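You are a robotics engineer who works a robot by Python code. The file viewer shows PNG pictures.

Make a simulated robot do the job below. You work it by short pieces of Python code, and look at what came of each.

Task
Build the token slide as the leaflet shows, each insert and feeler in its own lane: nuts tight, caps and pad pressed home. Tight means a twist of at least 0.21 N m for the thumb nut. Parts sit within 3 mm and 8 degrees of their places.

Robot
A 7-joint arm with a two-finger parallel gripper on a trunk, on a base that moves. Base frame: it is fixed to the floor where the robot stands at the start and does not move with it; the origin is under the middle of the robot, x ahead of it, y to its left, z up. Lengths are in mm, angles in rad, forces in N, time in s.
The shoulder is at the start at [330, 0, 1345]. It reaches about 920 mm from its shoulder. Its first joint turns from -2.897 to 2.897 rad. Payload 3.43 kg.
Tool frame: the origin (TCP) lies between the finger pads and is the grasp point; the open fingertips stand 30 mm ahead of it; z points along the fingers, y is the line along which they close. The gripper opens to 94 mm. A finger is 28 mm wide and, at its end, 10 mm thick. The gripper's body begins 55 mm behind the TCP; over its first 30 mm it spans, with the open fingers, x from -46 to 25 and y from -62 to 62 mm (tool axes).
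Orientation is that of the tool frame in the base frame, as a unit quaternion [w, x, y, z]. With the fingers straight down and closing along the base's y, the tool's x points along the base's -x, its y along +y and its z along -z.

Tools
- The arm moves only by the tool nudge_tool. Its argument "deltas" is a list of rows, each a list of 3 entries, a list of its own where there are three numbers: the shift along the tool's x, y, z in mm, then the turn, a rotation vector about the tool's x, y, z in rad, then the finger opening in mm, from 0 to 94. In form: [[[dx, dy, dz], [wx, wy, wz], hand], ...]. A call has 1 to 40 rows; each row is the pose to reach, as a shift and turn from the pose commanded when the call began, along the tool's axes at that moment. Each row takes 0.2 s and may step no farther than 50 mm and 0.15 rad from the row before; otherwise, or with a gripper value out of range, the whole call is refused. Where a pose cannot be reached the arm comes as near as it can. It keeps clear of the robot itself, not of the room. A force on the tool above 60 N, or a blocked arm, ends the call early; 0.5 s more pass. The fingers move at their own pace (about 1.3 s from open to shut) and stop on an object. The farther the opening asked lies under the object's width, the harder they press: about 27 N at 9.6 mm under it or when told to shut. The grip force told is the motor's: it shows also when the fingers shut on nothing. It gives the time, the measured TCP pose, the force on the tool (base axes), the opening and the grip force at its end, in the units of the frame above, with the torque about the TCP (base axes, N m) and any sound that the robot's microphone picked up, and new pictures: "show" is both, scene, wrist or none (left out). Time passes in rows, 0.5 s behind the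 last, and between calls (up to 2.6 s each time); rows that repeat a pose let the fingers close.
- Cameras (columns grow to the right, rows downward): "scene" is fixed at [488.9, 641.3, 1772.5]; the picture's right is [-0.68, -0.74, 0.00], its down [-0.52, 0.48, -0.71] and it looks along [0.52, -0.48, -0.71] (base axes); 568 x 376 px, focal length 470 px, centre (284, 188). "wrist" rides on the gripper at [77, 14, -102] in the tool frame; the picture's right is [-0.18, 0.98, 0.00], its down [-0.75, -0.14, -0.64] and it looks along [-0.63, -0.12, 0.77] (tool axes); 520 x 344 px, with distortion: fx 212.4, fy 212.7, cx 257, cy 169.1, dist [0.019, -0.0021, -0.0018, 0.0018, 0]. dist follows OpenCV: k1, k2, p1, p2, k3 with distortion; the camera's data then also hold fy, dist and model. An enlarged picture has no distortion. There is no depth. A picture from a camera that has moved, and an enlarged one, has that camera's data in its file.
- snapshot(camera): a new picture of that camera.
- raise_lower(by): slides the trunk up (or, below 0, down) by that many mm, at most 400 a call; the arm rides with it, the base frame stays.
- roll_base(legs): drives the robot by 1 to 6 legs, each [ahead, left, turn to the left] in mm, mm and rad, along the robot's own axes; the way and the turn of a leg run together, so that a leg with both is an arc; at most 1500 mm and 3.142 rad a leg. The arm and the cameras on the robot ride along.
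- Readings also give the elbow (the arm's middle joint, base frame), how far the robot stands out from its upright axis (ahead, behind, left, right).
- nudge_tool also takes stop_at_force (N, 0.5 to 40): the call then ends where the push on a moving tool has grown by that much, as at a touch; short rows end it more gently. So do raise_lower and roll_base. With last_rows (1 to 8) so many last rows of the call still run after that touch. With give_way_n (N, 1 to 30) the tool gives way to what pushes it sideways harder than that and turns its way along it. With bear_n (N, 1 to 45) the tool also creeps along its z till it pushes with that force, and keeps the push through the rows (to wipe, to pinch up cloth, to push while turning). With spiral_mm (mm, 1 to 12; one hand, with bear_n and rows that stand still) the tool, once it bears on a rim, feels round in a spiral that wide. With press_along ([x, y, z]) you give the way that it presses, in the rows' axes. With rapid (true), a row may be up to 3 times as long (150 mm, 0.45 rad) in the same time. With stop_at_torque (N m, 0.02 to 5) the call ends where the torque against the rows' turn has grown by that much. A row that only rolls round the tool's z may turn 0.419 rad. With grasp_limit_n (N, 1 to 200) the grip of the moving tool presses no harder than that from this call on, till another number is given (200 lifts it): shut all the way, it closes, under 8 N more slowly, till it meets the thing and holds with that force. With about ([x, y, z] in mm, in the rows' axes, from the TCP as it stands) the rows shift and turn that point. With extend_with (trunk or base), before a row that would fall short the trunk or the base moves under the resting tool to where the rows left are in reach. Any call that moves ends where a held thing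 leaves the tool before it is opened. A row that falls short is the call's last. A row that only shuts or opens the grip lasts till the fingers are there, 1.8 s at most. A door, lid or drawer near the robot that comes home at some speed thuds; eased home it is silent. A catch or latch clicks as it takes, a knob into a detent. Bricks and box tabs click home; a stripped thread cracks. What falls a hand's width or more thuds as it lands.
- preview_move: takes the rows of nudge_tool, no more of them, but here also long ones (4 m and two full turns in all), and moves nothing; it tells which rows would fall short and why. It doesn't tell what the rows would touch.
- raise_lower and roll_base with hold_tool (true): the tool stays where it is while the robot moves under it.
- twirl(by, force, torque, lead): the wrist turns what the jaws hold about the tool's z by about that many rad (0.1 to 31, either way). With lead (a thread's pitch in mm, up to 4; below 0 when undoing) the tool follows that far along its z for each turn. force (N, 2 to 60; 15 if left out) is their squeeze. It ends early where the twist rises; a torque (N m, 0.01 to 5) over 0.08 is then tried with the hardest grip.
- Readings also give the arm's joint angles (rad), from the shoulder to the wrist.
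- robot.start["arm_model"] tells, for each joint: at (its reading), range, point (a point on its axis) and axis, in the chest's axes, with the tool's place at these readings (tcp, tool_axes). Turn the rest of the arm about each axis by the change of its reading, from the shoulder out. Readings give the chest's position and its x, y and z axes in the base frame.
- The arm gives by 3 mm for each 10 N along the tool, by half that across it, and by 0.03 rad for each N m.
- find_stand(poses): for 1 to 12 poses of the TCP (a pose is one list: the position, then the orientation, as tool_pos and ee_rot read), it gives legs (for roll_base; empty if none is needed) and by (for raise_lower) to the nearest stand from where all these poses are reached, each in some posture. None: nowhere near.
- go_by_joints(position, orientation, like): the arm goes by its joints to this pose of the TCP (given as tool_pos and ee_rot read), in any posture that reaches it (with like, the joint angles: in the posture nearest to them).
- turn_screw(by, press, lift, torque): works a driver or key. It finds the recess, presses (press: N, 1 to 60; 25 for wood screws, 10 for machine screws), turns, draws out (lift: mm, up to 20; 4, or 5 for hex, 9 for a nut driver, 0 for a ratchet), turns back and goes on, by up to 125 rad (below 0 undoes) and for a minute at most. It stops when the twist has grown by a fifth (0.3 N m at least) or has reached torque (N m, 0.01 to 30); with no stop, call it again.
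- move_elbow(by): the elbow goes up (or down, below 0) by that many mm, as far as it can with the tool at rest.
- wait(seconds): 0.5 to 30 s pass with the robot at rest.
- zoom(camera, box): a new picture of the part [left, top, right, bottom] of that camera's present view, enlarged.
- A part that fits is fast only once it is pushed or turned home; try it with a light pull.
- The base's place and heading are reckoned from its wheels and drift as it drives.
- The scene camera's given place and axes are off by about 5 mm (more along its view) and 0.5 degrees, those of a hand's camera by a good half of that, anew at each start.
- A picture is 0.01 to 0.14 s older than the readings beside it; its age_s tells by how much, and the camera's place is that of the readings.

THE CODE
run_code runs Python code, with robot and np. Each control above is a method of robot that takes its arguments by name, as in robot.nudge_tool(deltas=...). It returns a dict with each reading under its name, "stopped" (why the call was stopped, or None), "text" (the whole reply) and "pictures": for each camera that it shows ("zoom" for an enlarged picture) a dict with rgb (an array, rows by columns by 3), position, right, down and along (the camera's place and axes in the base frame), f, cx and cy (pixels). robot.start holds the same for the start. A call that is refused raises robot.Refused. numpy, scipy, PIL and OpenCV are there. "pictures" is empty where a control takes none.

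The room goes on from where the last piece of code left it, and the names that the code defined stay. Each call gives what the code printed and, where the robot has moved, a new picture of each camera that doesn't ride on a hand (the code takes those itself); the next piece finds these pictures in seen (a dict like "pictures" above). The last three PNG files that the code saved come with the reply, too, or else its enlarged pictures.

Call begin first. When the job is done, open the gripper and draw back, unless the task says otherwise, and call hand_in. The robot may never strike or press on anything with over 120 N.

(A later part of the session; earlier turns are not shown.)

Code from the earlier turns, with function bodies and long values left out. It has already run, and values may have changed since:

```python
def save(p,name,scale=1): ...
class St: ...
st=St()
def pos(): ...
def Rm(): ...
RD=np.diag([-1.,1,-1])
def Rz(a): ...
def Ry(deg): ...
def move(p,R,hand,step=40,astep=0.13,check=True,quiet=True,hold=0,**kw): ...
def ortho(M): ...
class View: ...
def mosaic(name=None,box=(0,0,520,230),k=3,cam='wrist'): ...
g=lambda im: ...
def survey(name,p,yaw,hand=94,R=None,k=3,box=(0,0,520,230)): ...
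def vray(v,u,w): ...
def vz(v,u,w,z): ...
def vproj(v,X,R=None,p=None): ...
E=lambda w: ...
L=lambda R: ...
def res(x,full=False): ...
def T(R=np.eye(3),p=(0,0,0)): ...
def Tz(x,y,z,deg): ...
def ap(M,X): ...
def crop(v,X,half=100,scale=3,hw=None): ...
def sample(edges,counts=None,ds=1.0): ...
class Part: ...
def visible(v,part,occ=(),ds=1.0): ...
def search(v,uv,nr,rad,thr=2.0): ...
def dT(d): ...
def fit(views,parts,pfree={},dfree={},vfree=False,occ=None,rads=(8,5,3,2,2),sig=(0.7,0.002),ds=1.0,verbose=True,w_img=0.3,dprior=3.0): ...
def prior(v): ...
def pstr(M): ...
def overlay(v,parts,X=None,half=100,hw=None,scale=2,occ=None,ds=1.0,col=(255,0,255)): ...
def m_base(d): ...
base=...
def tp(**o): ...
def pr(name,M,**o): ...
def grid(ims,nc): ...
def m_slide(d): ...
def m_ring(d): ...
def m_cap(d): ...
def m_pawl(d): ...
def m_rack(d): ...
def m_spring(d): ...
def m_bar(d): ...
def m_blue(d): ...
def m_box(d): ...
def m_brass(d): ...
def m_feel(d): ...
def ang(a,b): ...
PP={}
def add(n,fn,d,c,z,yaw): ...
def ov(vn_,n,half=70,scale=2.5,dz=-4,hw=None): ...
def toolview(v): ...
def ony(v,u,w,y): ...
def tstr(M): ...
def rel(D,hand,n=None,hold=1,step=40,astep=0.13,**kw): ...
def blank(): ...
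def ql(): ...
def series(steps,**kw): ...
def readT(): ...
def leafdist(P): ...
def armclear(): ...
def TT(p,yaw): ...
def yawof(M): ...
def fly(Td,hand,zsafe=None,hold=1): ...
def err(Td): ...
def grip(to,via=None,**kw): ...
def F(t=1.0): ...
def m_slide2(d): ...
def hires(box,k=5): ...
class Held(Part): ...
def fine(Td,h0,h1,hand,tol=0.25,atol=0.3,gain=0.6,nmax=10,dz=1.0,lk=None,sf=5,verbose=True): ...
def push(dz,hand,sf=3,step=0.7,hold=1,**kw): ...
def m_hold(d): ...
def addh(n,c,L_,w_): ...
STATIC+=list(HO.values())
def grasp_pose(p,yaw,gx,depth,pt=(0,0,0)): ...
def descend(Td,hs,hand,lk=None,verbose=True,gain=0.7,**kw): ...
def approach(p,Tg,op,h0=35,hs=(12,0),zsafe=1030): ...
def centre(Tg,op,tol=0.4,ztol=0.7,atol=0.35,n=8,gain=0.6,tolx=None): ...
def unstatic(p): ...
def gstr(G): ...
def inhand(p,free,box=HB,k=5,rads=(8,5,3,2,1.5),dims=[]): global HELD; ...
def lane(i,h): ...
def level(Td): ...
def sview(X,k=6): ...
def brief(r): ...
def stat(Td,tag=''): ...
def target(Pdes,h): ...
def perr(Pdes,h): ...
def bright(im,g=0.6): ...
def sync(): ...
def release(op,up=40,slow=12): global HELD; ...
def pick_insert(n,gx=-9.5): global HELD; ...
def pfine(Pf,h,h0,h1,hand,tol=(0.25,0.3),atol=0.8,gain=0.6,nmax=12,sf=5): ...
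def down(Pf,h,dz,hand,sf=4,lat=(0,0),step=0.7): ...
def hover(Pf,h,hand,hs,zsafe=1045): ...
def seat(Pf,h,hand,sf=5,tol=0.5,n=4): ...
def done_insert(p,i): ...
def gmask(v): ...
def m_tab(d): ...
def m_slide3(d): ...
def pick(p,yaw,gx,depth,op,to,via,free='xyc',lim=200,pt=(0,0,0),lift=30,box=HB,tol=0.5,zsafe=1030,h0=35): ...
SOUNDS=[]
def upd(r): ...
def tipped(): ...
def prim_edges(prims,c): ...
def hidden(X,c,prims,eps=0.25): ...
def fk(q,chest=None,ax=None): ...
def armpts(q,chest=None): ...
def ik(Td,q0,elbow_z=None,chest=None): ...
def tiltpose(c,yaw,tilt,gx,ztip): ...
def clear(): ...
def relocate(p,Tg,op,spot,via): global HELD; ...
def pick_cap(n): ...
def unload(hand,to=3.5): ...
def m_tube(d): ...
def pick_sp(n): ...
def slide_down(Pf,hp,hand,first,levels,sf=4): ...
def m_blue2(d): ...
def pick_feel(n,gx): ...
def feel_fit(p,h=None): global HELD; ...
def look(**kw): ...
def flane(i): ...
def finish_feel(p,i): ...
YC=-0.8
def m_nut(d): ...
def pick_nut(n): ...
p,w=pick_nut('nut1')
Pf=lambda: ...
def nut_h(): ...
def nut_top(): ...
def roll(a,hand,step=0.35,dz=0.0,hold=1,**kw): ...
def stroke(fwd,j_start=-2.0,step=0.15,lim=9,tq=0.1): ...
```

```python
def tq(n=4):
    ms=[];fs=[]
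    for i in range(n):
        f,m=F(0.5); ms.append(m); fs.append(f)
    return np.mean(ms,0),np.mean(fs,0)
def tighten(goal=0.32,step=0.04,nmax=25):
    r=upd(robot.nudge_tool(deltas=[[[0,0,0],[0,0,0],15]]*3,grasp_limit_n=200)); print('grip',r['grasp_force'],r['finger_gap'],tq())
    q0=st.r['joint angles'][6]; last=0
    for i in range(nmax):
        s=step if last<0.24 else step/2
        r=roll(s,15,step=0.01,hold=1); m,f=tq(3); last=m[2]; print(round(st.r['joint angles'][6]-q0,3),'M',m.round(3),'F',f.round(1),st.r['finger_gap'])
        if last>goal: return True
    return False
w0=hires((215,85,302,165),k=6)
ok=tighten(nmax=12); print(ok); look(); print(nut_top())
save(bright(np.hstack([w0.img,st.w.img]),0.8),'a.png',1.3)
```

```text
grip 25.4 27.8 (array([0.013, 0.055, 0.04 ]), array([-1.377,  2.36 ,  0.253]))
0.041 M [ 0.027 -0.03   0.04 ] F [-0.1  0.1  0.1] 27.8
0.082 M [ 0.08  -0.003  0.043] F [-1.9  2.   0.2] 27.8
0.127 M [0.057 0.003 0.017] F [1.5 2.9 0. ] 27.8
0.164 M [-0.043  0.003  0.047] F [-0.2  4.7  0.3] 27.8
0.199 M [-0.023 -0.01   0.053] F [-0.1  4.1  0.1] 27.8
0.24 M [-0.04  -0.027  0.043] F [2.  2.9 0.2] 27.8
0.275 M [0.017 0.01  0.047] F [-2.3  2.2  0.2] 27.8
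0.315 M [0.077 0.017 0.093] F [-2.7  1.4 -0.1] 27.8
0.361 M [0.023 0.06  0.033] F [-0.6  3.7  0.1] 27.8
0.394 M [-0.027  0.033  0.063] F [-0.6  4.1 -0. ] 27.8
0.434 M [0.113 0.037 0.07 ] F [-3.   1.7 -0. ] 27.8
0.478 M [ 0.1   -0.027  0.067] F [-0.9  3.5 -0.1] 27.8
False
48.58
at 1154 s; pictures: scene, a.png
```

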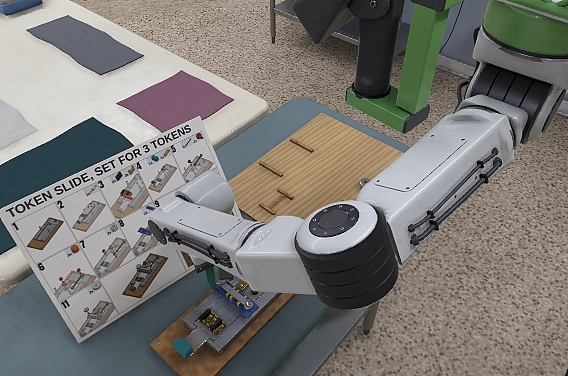

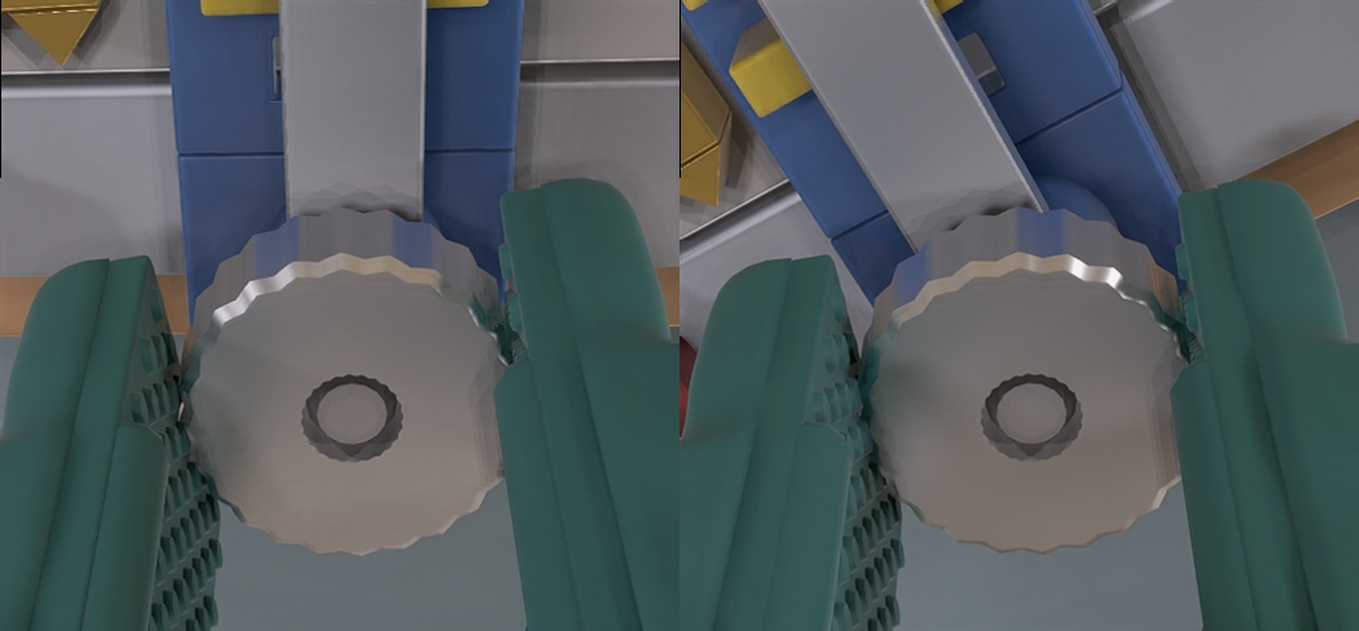

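```python
def turn_to(tqs,a=1.2,step=0.035):
    q0=st.r['joint angles'][6]; m0=tq(2)[0][2]
    r=roll(min(a,2.85-q0),15,step=step,hold=0,stop_at_torque=tqs)
    print('stop',tqs,'base',round(m0,3),'turned',round(r['joint angles'][6]-q0,3),'M',r['ft_torque'],'F',r['contact_force'],'j7',r['joint angles'][6],'gap',r['finger_gap'],'STOP' if r['stopped'] else 'no stop'); return r
for t_ in(0.12,0.18):
    r=turn_to(t_)
print(tq()); look(); print(nut_top()); save(bright(st.w.img,0.8),'a.png',1.3)
```

```text
stop 0.12 base 0.075 turned 0.363 M [0.04, 0.08, 0.03] F [-0.7, 5.7, 0.3] j7 0.639 gap 27.8 STOP
stop 0.18 base 0.005 turned 0.23 M [0.05, -0.03, -0.09] F [1.7, 2.6, 0.2] j7 0.869 gap 27.8 STOP
(array([ 0.045,  0.013, -0.048]), array([1.863, 2.292, 0.045]))
49.34
at 1167 s; pictures: scene, a.png
```

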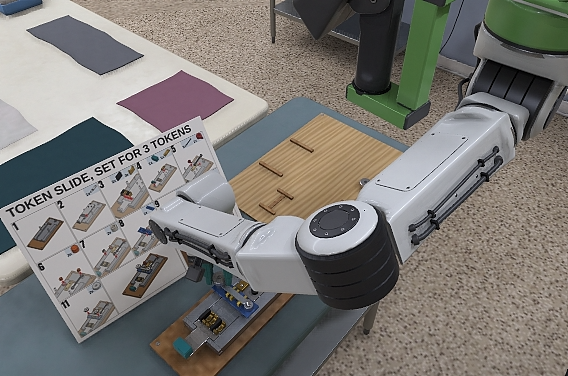

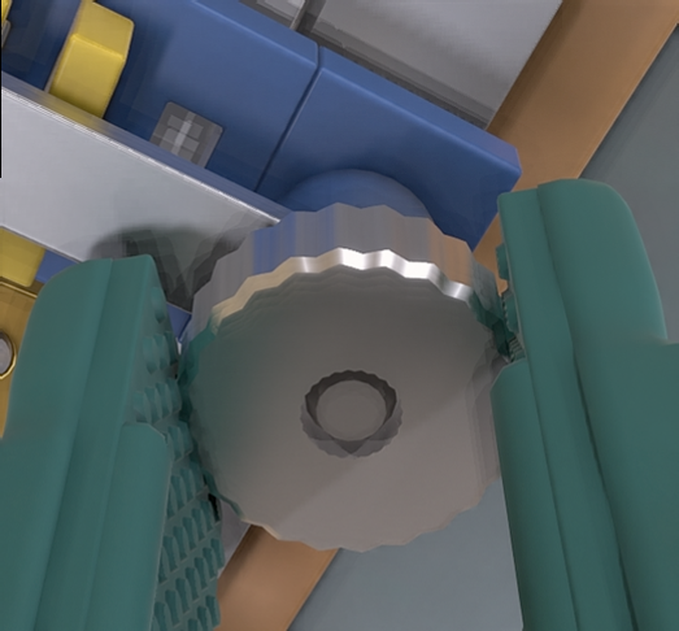

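```python
def zero_tq():
    for i in range(4):
        m=tq(2)[0][2]
        if m>-0.015: return m
        roll(0.004,15,step=0.004)
    return m
ims=[st.w.img]
for t_ in(0.26,0.33):
    zero_tq(); r=turn_to(t_,a=1.0,step=0.03); ims.append(hires((215,85,302,165),k=6).img)
    if not r['stopped']: break
print(tq()); save(bright(np.hstack(ims),0.8),'a.png')
```

```text
stop 0.26 base 0.03 turned 0.531 M [0.1, -0.03, -0.08] F [1.1, 1.6, -0.8] j7 1.398 gap 27.8 STOP
stop 0.33 base 0.02 turned 0.808 M [0.05, -0.02, 0.02] F [1.5, 2.4, -0.5] j7 2.204 gap 27.9 STOP
(array([ 0.033, -0.058,  0.07 ]), array([1.69 , 2.558, 0.542]))
at 1190 s; pictures: scene, a.png
```

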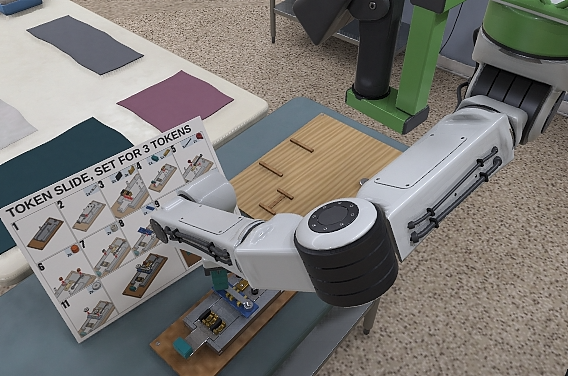

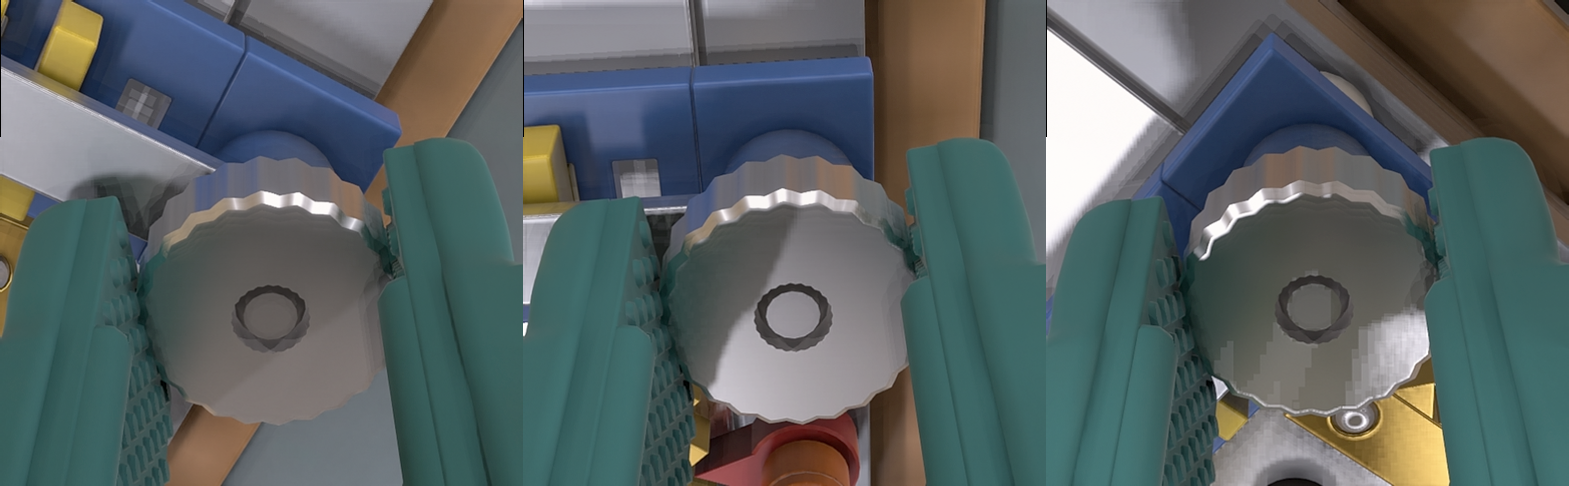

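```python
q0=st.r['joint angles'][6]; out=[]
for i in range(10):
    r=upd(robot.nudge_tool(deltas=[[[0,0,0],[0,0,0.004],15]])); m1=r['ft_torque'][2]
    out.append((round(r['joint angles'][6]-q0,3),m1))
print(out, tq())
for i in range(3):
    r=upd(robot.nudge_tool(deltas=[[[0,0,0],[0,0,0.02],15]])); print(round(r['joint angles'][6]-q0,3),r['ft_torque'],tq(2)[0])
w=hires((215,85,302,165),k=6); save(bright(np.hstack([ims[-1],w.img]),0.8),'a.png',1.3)
```

```text
[(0.0, 0.11), (0.0, 0.27), (0.002, 0.15), (0.002, 0.29), (0.01, 0.2), (0.012, 0.23), (0.014, 0.26), (0.021, 0.33), (0.024, 0.18), (0.026, 0.23)] (array([ 0.068, -0.055,  0.128]), array([1.93 , 2.125, 0.5  ]))
0.043 [0.04, -0.12, 0.26] [ 0.03  -0.005  0.115]
0.07 [-0.05, -0.06, 0.33] [-0.07  -0.06   0.135]
0.087 [-0.01, 0.01, 0.32] [0.02 0.   0.15]
at 1202 s; pictures: scene, a.png
```

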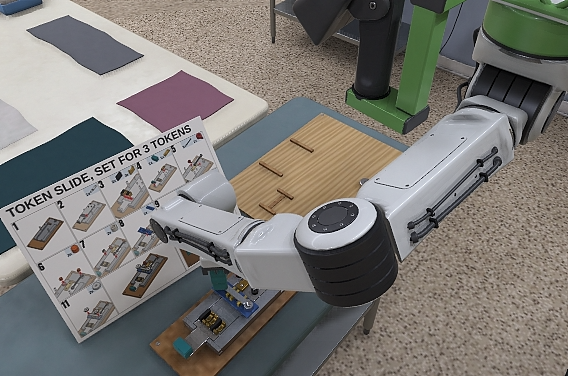

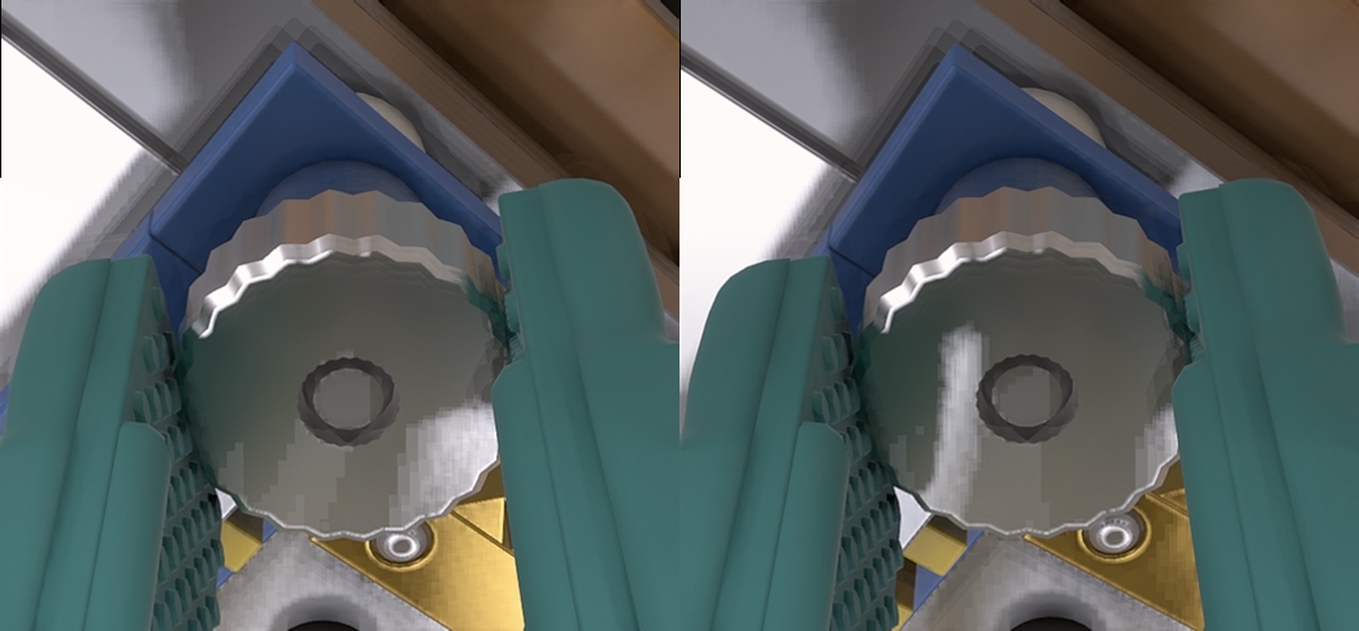

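```python
grip(38); HELD=[]; st.T=readT(); push(-14,38,sf=5,step=2); push(-45,38,sf=5,step=6); roll(-st.r['joint angles'][6],38)
c=Pf()[:3,3]; p.M=Tz(c[0],c[1],base.M[2,3]+48.4,0); STATIC.append(p); look(verbose=True)
r=upd(robot.move_elbow(by=-50)); print(r['elbow'])
p,w=pick_nut('nut2')
hp=14.7; Pf=lambda: base.M@T(Rz(np.pi/2),[0,-base.d['sy'],34+hp])
move([930,150,1070],Ry(6.2),15)
hover(Pf,hp,15,[45,24],zsafe=1070); ok=pfine(Pf,hp,17,15.2,15,tol=(0.35,0.35),nmax=16,gain=0.5,atol=5)
if ok:
    e=perr(Pf(),hp); e,r=down(Pf,hp,6,15,sf=3.5,lat=-0.5*e[:2],step=0.5)
    if not r['stopped']: e,r=down(Pf,hp,e[2]-2,15,sf=3.5,lat=-0.5*e[:2],step=0.5); print(F())
w=hires((215,75,302,165),k=5); save(bright(overlay(w,[p,base],scale=1.4,occ=STATIC+[p]),0.8),'a.png'); print(st.r['joint angles'])
```

```text
time_s=1203.1 tool_pos=[973.4, 371.3, 1001.6] contact_force=[0.2, -0.5, 0.3] ft_torque=[0.0, -0.03, 0.03] finger_gap=38.0 grasp_force=0.1  ['mean force: [-0.17, -0.07, -0.19]']
tool [972.51 370.04 1061.55] yaw 3.22 tilt [-0.04 -0.88] read [972.3, 370.6, 1061.7] n=3175 inl=0.82 slide [-86.87 -0.00 -0.67] yaw 0.19 ti
[627.5, 372.9, 1318.2]
{'forearm': 280, 'hand': 345} [-0.857, 1.042, 1.803, 2.101, -0.99, -1.651, -1.384]
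tool [983.97 -102.38 980.43] yaw 6.24 tilt [ 0.11 -0.13] read [984.3, -101.1, 980.0] n=971 inl=0.84 
h=12 err [ 0.32 -1.76  1.15] [0.12 0.08 0.  ] F [0.0, -0.2, 0.8] n=851 inl=0.80
h=0 err [ 0.09 -0.25 -0.62] [ 0.15  0.11 -0.01] F [-0.2, -0.8, 0.6] n=758 inl=0.82
fit: n=160 inl=0.65 rms=0.48
   nut2 [984.53 -101.16 925.20] yaw 6.20 tilt [0. 0.] {}
centred 0 [ 0.21 -0.16 -0.62] [ 0.15  0.11 -0.01]
time_s=1218.5 tool_pos=[985.0, -99.3, 943.4] contact_force=[-0.3, -0.5, 1.3] ft_torque=[0.01, 0.02, 0.03] finger_gap=28.2 grasp_force=27.2  ['mean force: [0.07, 0.03, 0.01]']
in hand [-0.21 -0.79 19.11] rot [-0.24 -0.    0.12] n=143 inl=0.76 sd [0.079 0.095] {}
time_s=1220.9 tool_pos=[986.1, -96.9, 972.5] contact_force=[0.4, 0.2, -0.3] ft_torque=[0.02, 0.0, -0.04] finger_gap=28.2 grasp_force=26.8  
in hand [-0.54 -0.9  19.11] rot [-0.24 -0.    0.12] n=148 inl=0.75 sd [0.094 0.077 0.067 0.111] {'ri': np.float64(4.33), 'r': np.float64(14.9)}
tool [894.26 362.20 1048.87] yaw 6.17 tilt [ 0.03 -0.19] read [893.5, 361.8, 1048.0] n=2936 inl=0.85 slide [-86.94 0.17 -0.67] yaw 0.18 til
h=24 err [0.99 0.37 0.53] [ 0.16  0.05 -0.14] F [0.8, -0.3, -0.4] n=2590 inl=0.81
 fine ok 1 [ 0.11  0.17 14.97] -0.14
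 down 6 -> [-0.09  0.39  9.67] F [1.6, -1.24, 0.39] M [-0.07, -0.07, -0.02] gap 28.2  
time_s=1234.0 tool_pos=[894.4, 364.6, 1007.5] contact_force=[1.0, 0.2, -1.4] ft_torque=[-0.01, -0.08, -0.02] finger_gap=27.9 grasp_force=27.6 | STOP stopped in row 14: the force on the tool changed by as much  
 down 7.7 -> [ 0.31 -0.17  4.38] F [1.0, 0.2, -1.4] M [-0.01, -0.08, -0.02] gap 27.9 STOP 
(array([ 1.99, -1.06, -0.77]), array([ 0.  , -0.05,  0.04]))
[-1.969, 1.408, 1.88, 1.803, -1.333, -1.297, 0.002]
at 1235 s; pictures: scene, a.png
```

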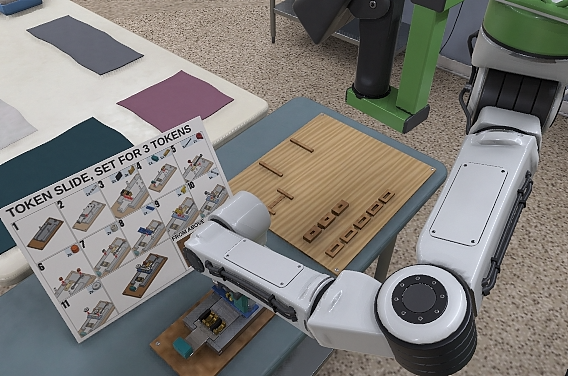

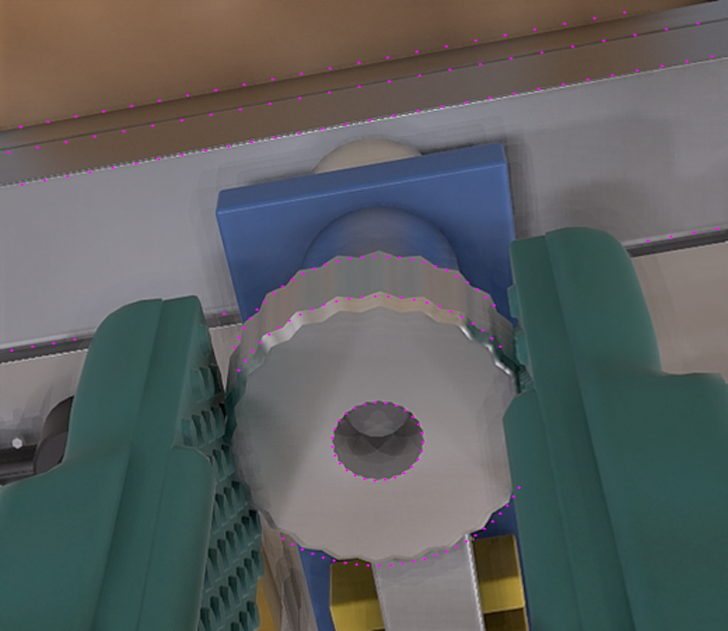

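```python
rows=[[[0,0,0],[0,0,0],15]]*2+[[[0,0,0],[0,0,0.12*i],15] for i in range(1,21)]+[[[0,0,0],[0,0,2.4],15]]*2
t=robot.preview_move(deltas=rows)['text']; assert t.startswith('every row'),t
r=upd(robot.nudge_tool(deltas=rows,bear_n=4,stop_at_torque=0.25)); brief(r); look(verbose=True); print(perr(Pf(),hp),clear())
st.nz=p.M[2,3]; print(nut_top()); HELD=[]
push(-0.8,15,sf=10)
for i in range(4):
    r=stroke(4.0); print(' top',nut_top())
    if r['stopped']: break
save(bright(st.w.img,0.8),'a.png')
```

```text
time_s=1240.0 tool_pos=[895.0, 364.9, 1006.0] contact_force=[1.9, -2.4, 3.9] ft_torque=[-0.02, 0.03, 0.01] finger_gap=27.9 grasp_force=27.3  ['mean force: [1.73, -2.23, 3.44]']
tool [895.34 362.57 1006.84] yaw -130.69 tilt [-0.01  0.07] read [895.0, 364.9, 1006.0] n=2481 inl=0.73 slide [-87.00 -0.26 -0.67] yaw 0.27 ti
[-0.397 -0.23   3.653] 150
53.02
turned 3.86 tool z 1005.55 F [-0.4, 1.1, 2.7] M [0.02, -0.01, 0.0] gap 28.3 7.9 j7 2.009 clear 163 
 top 52.31
turned 3.86 tool z 1005.1 F [0.2, 0.6, 0.1] M [0.01, -0.03, -0.03] gap 28.9 7.8 j7 1.995 clear 163 
 top 51.73
turned 3.87 tool z 1004.41 F [0.1, 1.3, 0.2] M [0.01, 0.03, -0.05] gap 28.4 6.9 j7 1.998 clear 163 
 top 50.75
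turned 3.87 tool z 1003.39 F [-0.7, 1.5, -0.3] M [-0.03, -0.03, -0.02] gap 29.0 7.3 j7 2.005 clear 162 
 top 49.91
at 1288 s; pictures: scene, a.png
```

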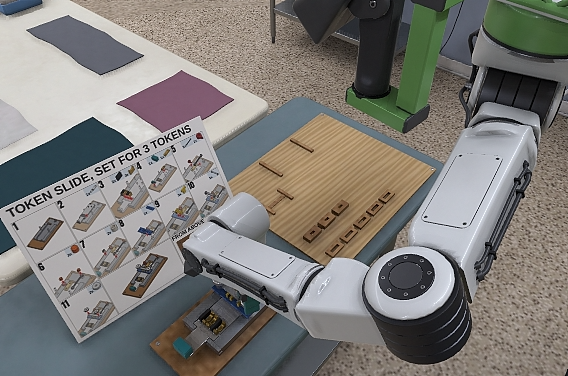

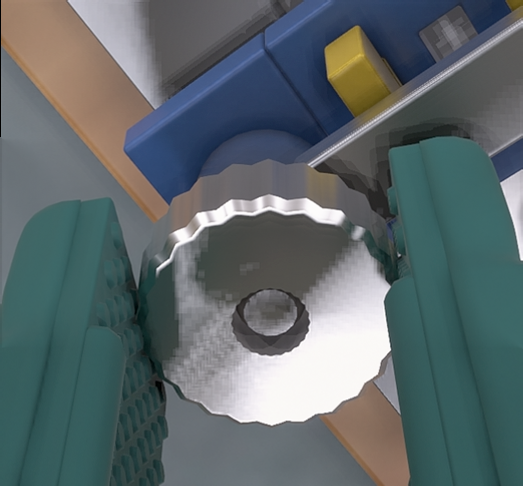

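```python
import inspect
r=stroke(3.3,j_start=-1.6,step=0.1); print(nut_top()); save(st.w.rgb if hasattr(st.w,'rgb') else st.w.img,'a.png')
```

```text
turned 3.2 tool z 1003.7 F [-1.4, 0.7, 0.2] M [-0.03, 0.0, -0.01] gap 28.3 7.8 j7 1.705 clear 168 
49.68
at 1301 s; pictures: scene, a.png
```

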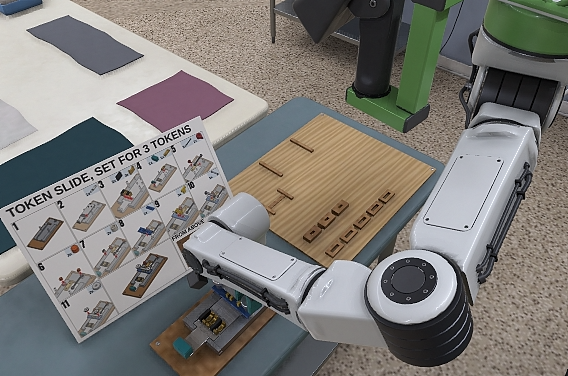

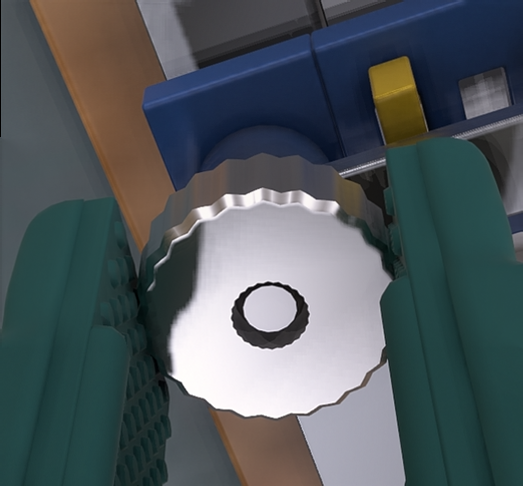

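```python
for i in range(2):
    r=stroke(3.3,j_start=-1.6,step=0.1); print(nut_top())
    if r['stopped']: break
save(st.w.rgb if hasattr(st.w,'rgb') else st.w.img,'a.png')
```

```text
turned 3.2 tool z 1002.96 F [0.0, 1.1, 2.2] M [0.0, 0.0, 0.01] gap 28.4 7.4 j7 1.698 clear 168 
49.08
turned 0.6 tool z 1002.68 F [-0.7, 0.3, -1.0] M [0.01, 0.01, 0.03] gap 28.2 7.4 j7 -0.906 clear 155 stopped in row 7: the torque grew by the amount asked; the commanded pose is now the measured one
48.44
at 1322 s; pictures: scene, a.png
```

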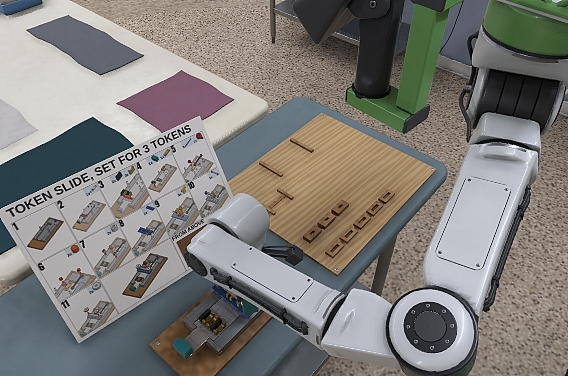

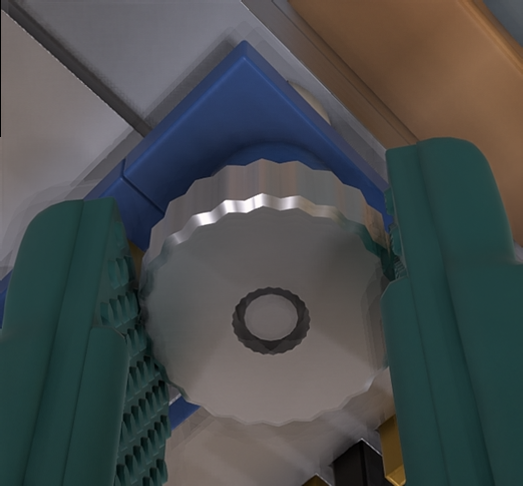

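```python
r=upd(robot.nudge_tool(deltas=[[[0,0,0],[0,0,0],15]]*3,grasp_limit_n=200)); print(r['finger_gap'],r['grasp_force'],r['ft_torque'],r['contact_force'])
print(zero_tq()); r=turn_to(0.12,a=1.1,step=0.03); print(tq(3))
blank()
```

```text
27.9 25.9 [0.07, -0.03, 0.05] [-0.7, 0.2, 0.4]
0.015
stop 0.12 base 0.015 turned 0.252 M [-0.02, -0.08, -0.04] F [-1.9, 2.2, -0.3] j7 -0.656 gap 27.9 STOP
(array([ 0.037,  0.013, -0.04 ]), array([-2.083,  2.1  , -0.003]))
at 1329 s; pictures: scene, z.png
```

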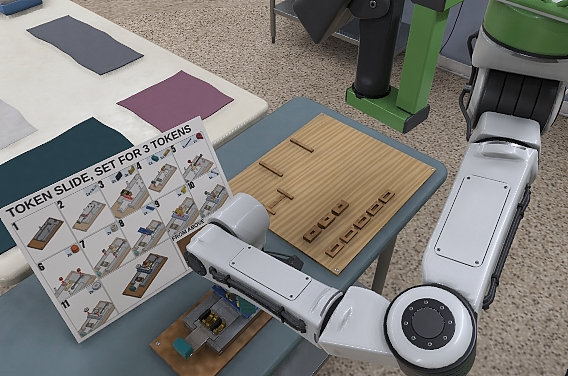

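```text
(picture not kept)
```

```python
print(zero_tq()); r=turn_to(0.18,a=1.1,step=0.03); print(tq(3))
print(zero_tq()); r=turn_to(0.26,a=1.1,step=0.03); print(tq(3))
look(); print(nut_top()); save(st.w.rgb if hasattr(st.w,'rgb') else st.w.img,'a.png')
```

```text
0.005
stop 0.18 base -0.015 turned 0.456 M [0.05, -0.01, -0.14] F [-0.8, 2.2, -0.6] j7 -0.202 gap 27.9 STOP
(array([-0.017,  0.03 , -0.077]), array([-0.47 ,  1.19 ,  0.053]))
-0.01
stop 0.26 base -0.02 turned 0.55 M [0.07, -0.02, -0.11] F [2.1, 2.2, 0.1] j7 0.346 gap 27.9 STOP
(array([ 0.04, -0.04, -0.06]), array([1.733, 2.923, 0.03 ]))
48.31
at 1347 s; pictures: scene, a.png
```

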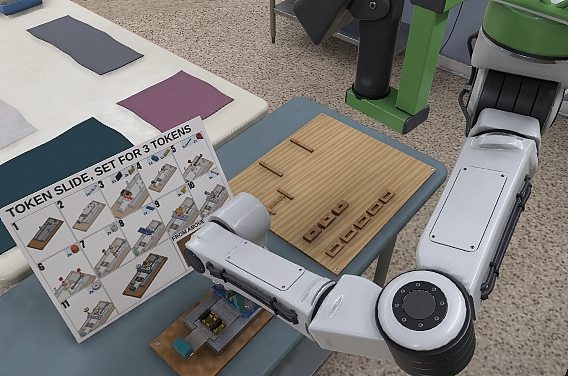

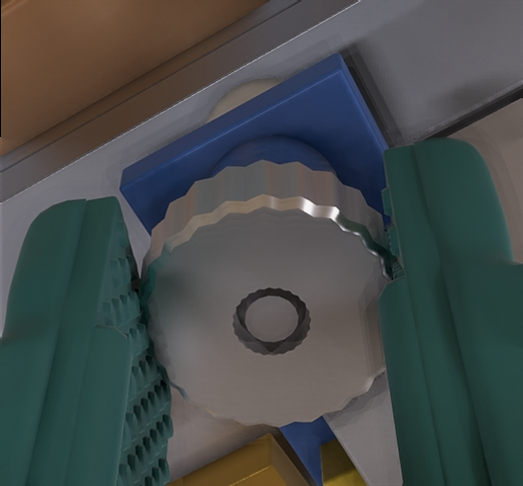

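```python
print(zero_tq()); r=turn_to(0.33,a=1.0,step=0.03); print(tq(3))
look(); print(nut_top()); save(st.w.rgb if hasattr(st.w,'rgb') else st.w.img,'a.png'); print(SOUNDS)
```

```text
0.035
stop 0.33 base 0.03 turned 0.967 M [-0.03, -0.01, 0.32] F [-0.6, 0.6, 0.1] j7 1.304 gap 27.9 no stop
(array([ 0.02 , -0.07 ,  0.147]), array([-0.547,  0.407, -0.017]))
48.94
[(388.5, 'heard: snap'), (630.6, 'heard: snap'), (678.0, 'heard: snap')]
at 1360 s; pictures: scene, a.png
```

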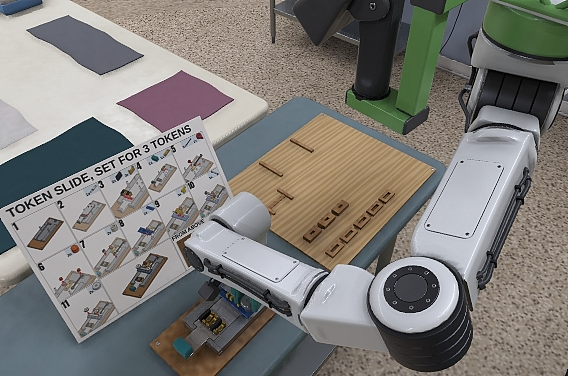

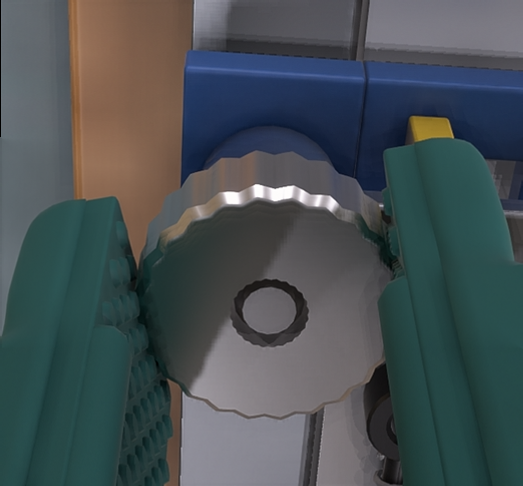

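```python
w0=hires((215,85,302,165),k=6); a0=w0.rgb.copy() if hasattr(w0,'rgb') else w0.img.copy()
for i in range(4):
    r=upd(robot.nudge_tool(deltas=[[[0,0,0],[0,0,0.02],15]])); print(r['ft_torque'],r['joint angles'][6],r['finger_gap'],r['contact_force'])
look(); w1=hires((215,85,302,165),k=6); a1=w1.rgb if hasattr(w1,'rgb') else w1.img
save(np.hstack([a0,a1]),'a.png'); print(SOUNDS)
```

```text
[0.0, -0.03, 0.35] 1.321 27.9 [-0.1, 0.3, 1.2]
[0.02, -0.04, 0.15] 1.354 28.0 [2.6, 3.1, -1.2]
[0.03, -0.02, 0.33] 1.367 28.0 [3.2, 2.9, -0.3]
[0.08, -0.01, 0.34] 1.388 28.0 [1.7, 2.8, -0.1]
[(388.5, 'heard: snap'), (630.6, 'heard: snap'), (678.0, 'heard: snap')]
at 1363 s; pictures: scene, a.png
```

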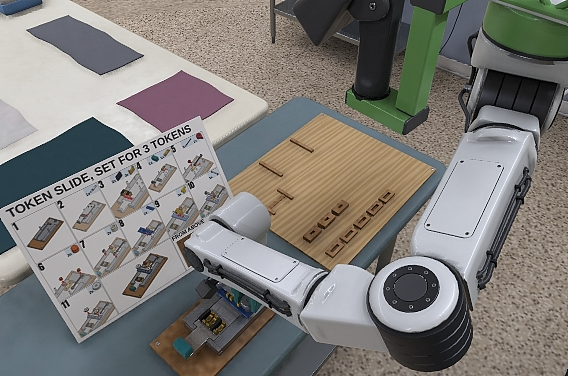

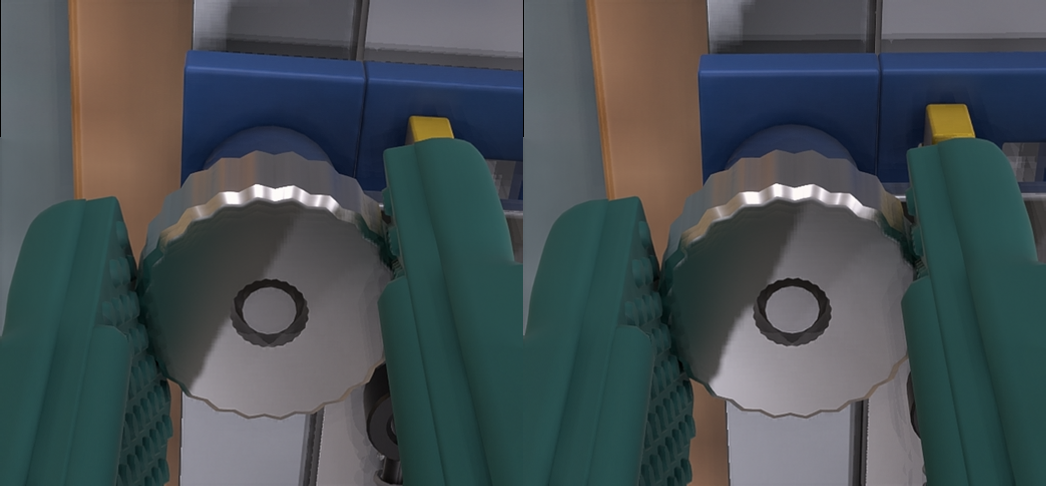

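```python
grip(38); st.T=readT(); r=push(-14,38,sf=5,step=2); brief(r); r=push(-45,38,sf=5,step=6); brief(r)
r=roll(-st.r['joint angles'][6],38); brief(r); print(clear())
look(); w=robot.snapshot(camera='wrist')['pictures']['wrist']['rgb']; 
import PIL.Image as I
save(np.array(I.fromarray(w).resize((1040,688),I.LANCZOS)),'a.png')
print(list(PP.keys())); print(base.M.round(2))
```

```text
time_s=1363.8 tool_pos=[894.6, 361.6, 1002.2] contact_force=[-0.4, 0.2, -0.2] ft_torque=[0.03, 0.02, -0.01] finger_gap=38.0 grasp_force=0.0  ['mean force: [0.79, 1.2, -0.35]']
time_s=1365.6 tool_pos=[894.9, 363.3, 1016.6] contact_force=[0.7, -0.1, 0.3] ft_torque=[-0.02, 0.0, -0.01] finger_gap=38.0 grasp_force=0.1  
time_s=1367.9 tool_pos=[893.6, 361.9, 1061.6] contact_force=[0.9, -0.4, 1.1] ft_torque=[-0.02, -0.03, -0.01] finger_gap=38.0 grasp_force=0.2  
time_s=1369.3 tool_pos=[892.8, 361.9, 1060.2] contact_force=[1.0, 0.2, -0.4] ft_torque=[-0.01, -0.04, -0.01] finger_gap=38.0 grasp_force=0.1  
208
['slide', 'sp1', 'sp2', 'nut1', 'nut2', 'cap1', 'cap2', 'pawl', 'rack', 'spring', 'bar', 'blue', 'pad', 'i1', 'i2', 'i3', 'k1', 'k2', 'f1', 'f2', 'f3']
[[  0.11   0.99   0.   934.42]
 [ -0.99   0.11   0.   367.23]
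 [  0.     0.     1.   935.37]
 [  0.     0.     0.     1.  ]]
at 1369 s; pictures: scene, a.png
```

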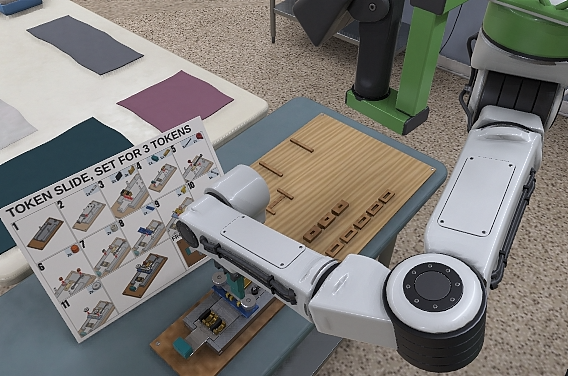

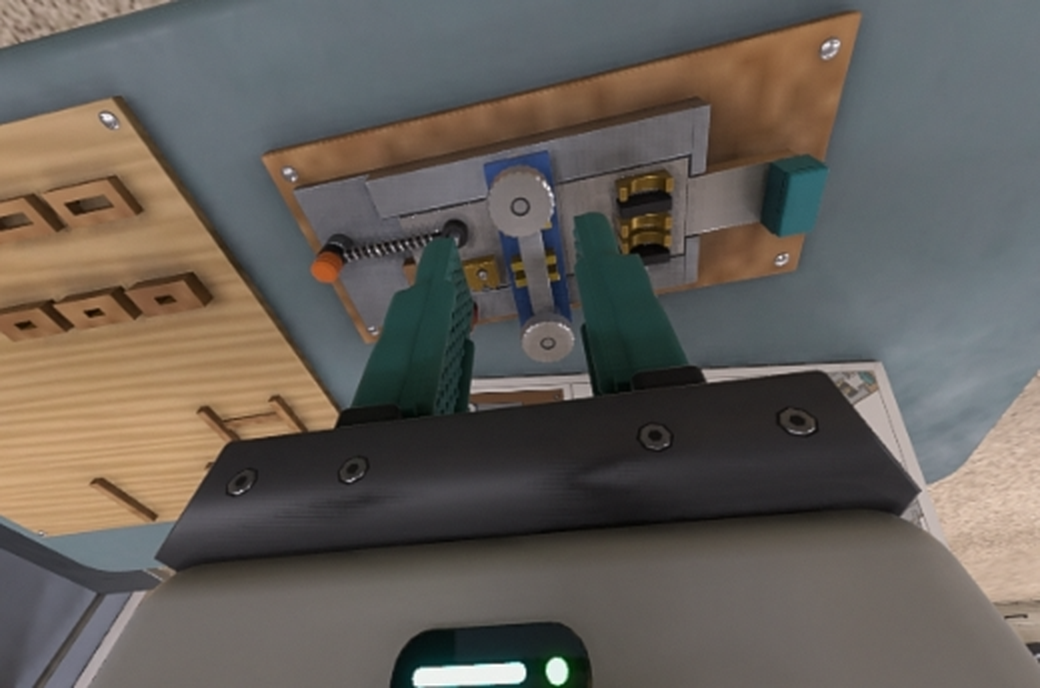

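```python
print(PP['nut1'].M.round(2)); print(PP['nut2'].M.round(2)); print(YC, st.nz, yawof(Rm()@RD.T))
grip(80)
look(); w=hires((100,20,440,200),k=4); save(w.img,'a.png')
```

```text
[[  1.     0.     0.   974.1 ]
 [  0.     1.     0.   371.51]
 [  0.     0.     1.   983.77]
 [  0.     0.     0.     1.  ]]
[[ -0.65   0.76  -0.   894.31]
 [ -0.76  -0.65   0.   362.72]
 [  0.     0.01   1.   987.73]
 [  0.     0.     0.     1.  ]]
-0.8 984.3122656026718 4.815799134714807
time_s=1370.8 tool_pos=[894.4, 361.4, 1060.0] contact_force=[-0.1, 0.3, 0.7] ft_torque=[0.02, -0.01, -0.03] finger_gap=79.8 grasp_force=0.2  ['mean force: [-0.36, -0.04, -0.28]']
at 1371 s; pictures: scene, a.png
```

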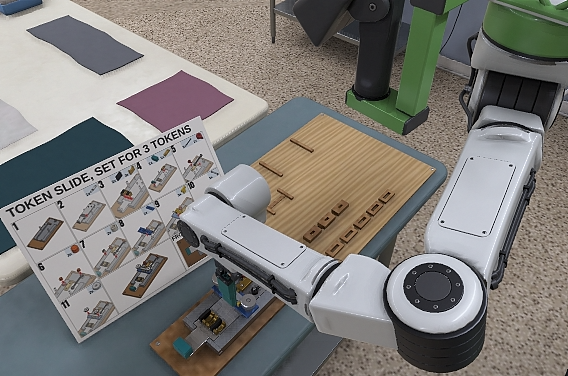

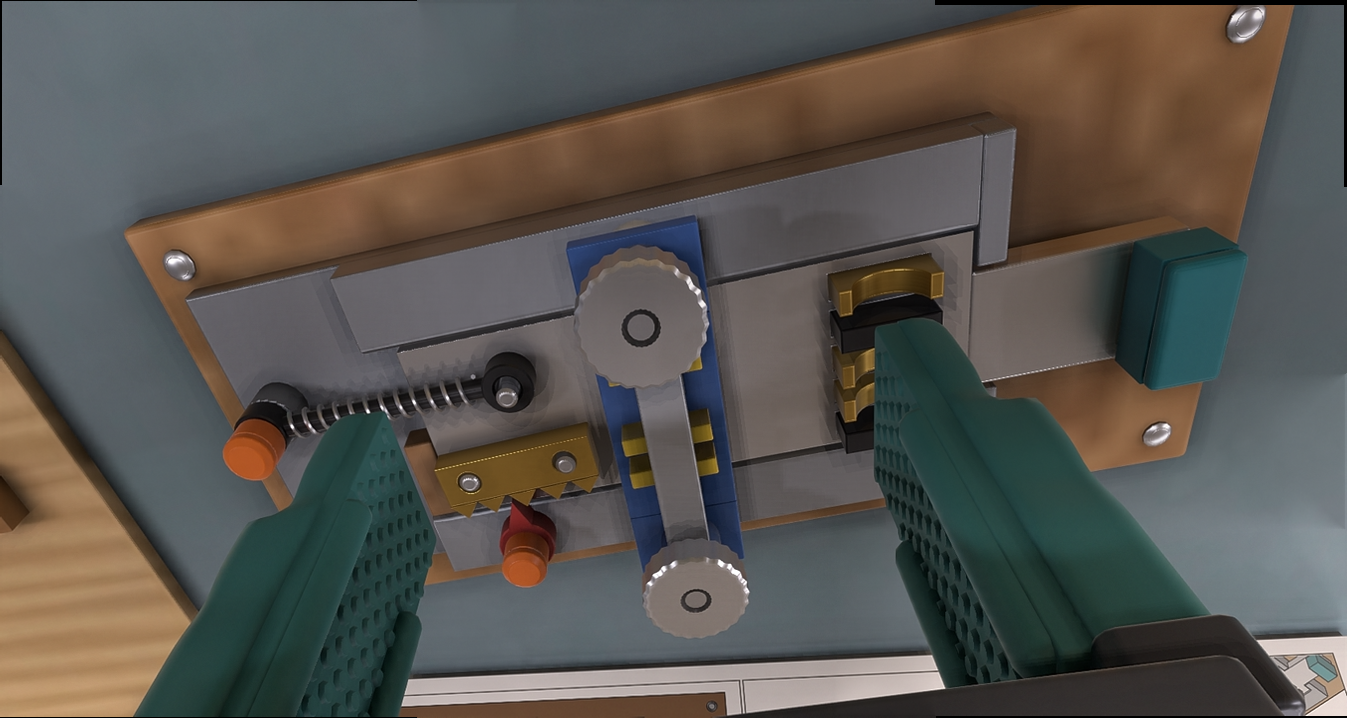

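```python
grip(38)
p=PP['nut1']; Pf=lambda: base.M@T(Rz(np.pi/2),[0,base.d['sy'],34+hp]); c=Pf()[:3,3]; print(c); st.nz=base.M[2,3]+48.4
move([c[0]-2,c[1],1058],Ry(4.8),38,hold=1); print(clear())
def align(z,gain=0.9):
    look(); ax=ap(st.T,[0.05,YC,0]); c=Pf()[:3,3]; e=np.r_[ax[:2]-c[:2],st.T[2,3]-z]; print('err',e.round(2),'tilt',np.degrees(st.T[:2,2]).round(2))
    if np.abs(e).max()>0.5: rel(T(p=st.T[:3,:3].T@(-gain*e)),38,stop_at_force=4)
    return e
align(1045); align(1030); align(1030,0.6); look(); print(clear())
w=hires((150,40,380,200),k=4); save(w.img,'a.png')
```

```text
time_s=1372.4 tool_pos=[894.1, 361.9, 1061.5] contact_force=[0.9, -1.2, -0.5] ft_torque=[0.03, 0.02, -0.01] finger_gap=37.8 grasp_force=0.0  ['mean force: [0.07, -0.13, -0.07]']
[974.098 371.515 984.075]
141
err [-2.37 -0.78 12.48] tilt [0.2  0.01]
err [ 0.85 -0.35 16.08] tilt [ 0.26 -0.05]
err [-0.64  0.53  1.75] tilt [0.23 0.01]
126
at 1376 s; pictures: scene, a.png
```

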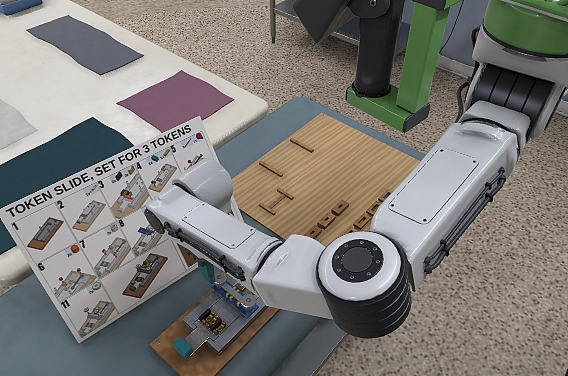

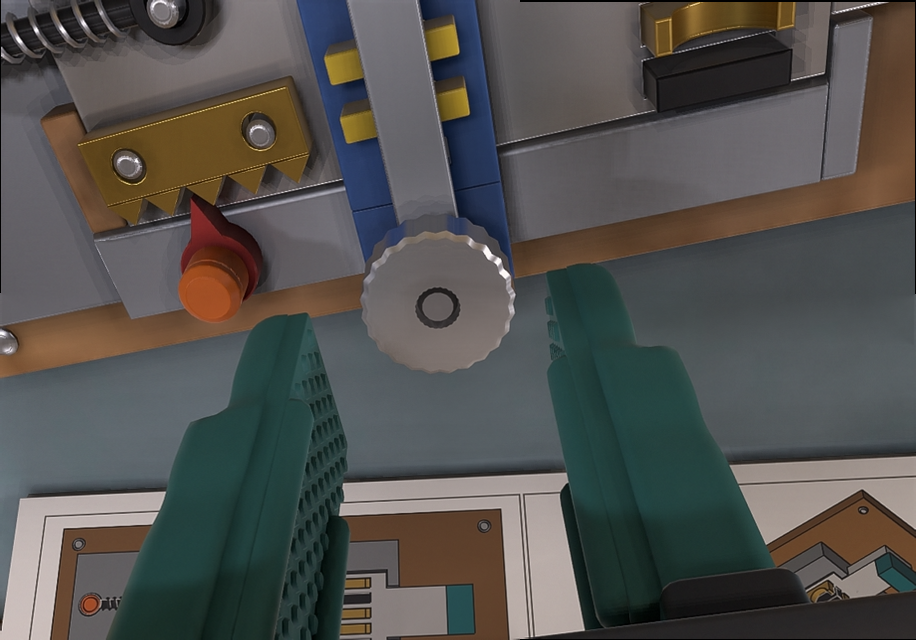

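```python
align(1016); align(st.nz+19,0.9); align(st.nz+19,0.7)
r=upd(robot.nudge_tool(deltas=[[[0,0,0],[0,0,0],15]]*3,grasp_limit_n=9)); brief(r)
r=upd(robot.nudge_tool(deltas=[[[0,0,0],[0,0,0],15]]*3,grasp_limit_n=200)); brief(r)
look(); w0=hires((215,85,302,165),k=6)
print(zero_tq()); r=turn_to(0.28,a=0.3,step=0.02)
look(); w1=hires((215,85,302,165),k=6); save(np.hstack([w0.img,w1.img]),'a.png'); print(SOUNDS)
```

```text
err [ 0.23 -0.1  15.1 ] tilt [ 0.24 -0.  ]
err [ 0.12  0.21 15.75] tilt [0.23 0.  ]
err [-0.78  0.36  0.9 ] tilt [0.27 0.  ]
time_s=1381.1 tool_pos=[975.4, 374.3, 1003.5] contact_force=[-2.4, -2.8, -0.6] ft_torque=[0.0, 0.04, -0.07] finger_gap=28.9 grasp_force=7.8  ['mean force: [0.05, -0.8, -0.15]']
time_s=1381.8 tool_pos=[975.4, 374.2, 1003.5] contact_force=[-0.2, -0.3, -0.3] ft_torque=[-0.02, -0.02, -0.01] finger_gap=28.5 grasp_force=26.5  ['mean force: [-0.58, -1.34, -0.13]']
-0.005
stop 0.28 base -0.025 turned 0.185 M [0.05, -0.02, -0.02] F [2.1, 2.1, -0.5] j7 0.215 gap 27.9 STOP
[(388.5, 'heard: snap'), (630.6, 'heard: snap'), (678.0, 'heard: snap')]
at 1388 s; pictures: scene, a.png
```

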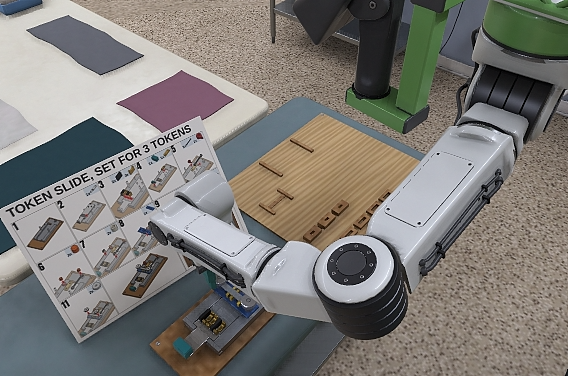

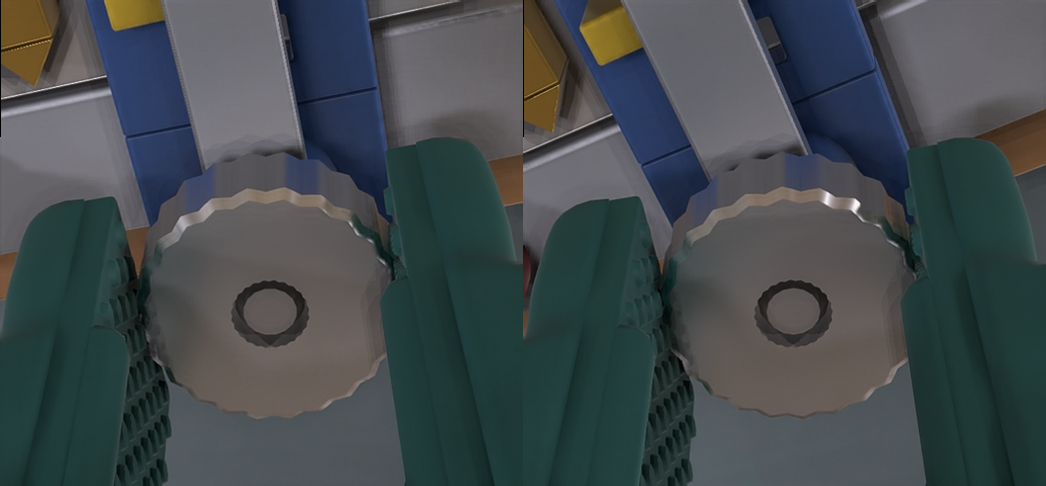

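```python
for i in range(7):
    r=upd(robot.nudge_tool(deltas=[[[0,0,0],[0,0,0.02],15]])); print(r['ft_torque'],r['joint angles'][6],r['finger_gap'],r['contact_force'])
    if r['ft_torque'][2]>0.34 and i>=2: break
look(); w2=hires((215,85,302,165),k=6); save(np.hstack([w1.img,w2.img]),'a.png'); print(SOUNDS)
```

```text
[-0.02, -0.01, 0.35] 0.222 27.9 [0.7, -0.1, 0.0]
[0.02, 0.02, 0.28] 0.236 28.0 [0.3, 3.4, -0.4]
[-0.04, 0.0, 0.31] 0.251 28.0 [1.9, 2.5, 0.5]
[0.01, 0.05, 0.34] 0.274 28.1 [0.1, 3.4, 0.3]
[0.1, -0.01, 0.29] 0.3 28.1 [1.8, 2.7, -0.2]
[0.07, 0.02, 0.28] 0.316 28.2 [1.2, 3.4, -0.1]
[-0.03, 0.05, 0.24] 0.339 28.2 [-1.2, 2.3, 0.1]
[(388.5, 'heard: snap'), (630.6, 'heard: snap'), (678.0, 'heard: snap')]
at 1391 s; pictures: scene, a.png
```

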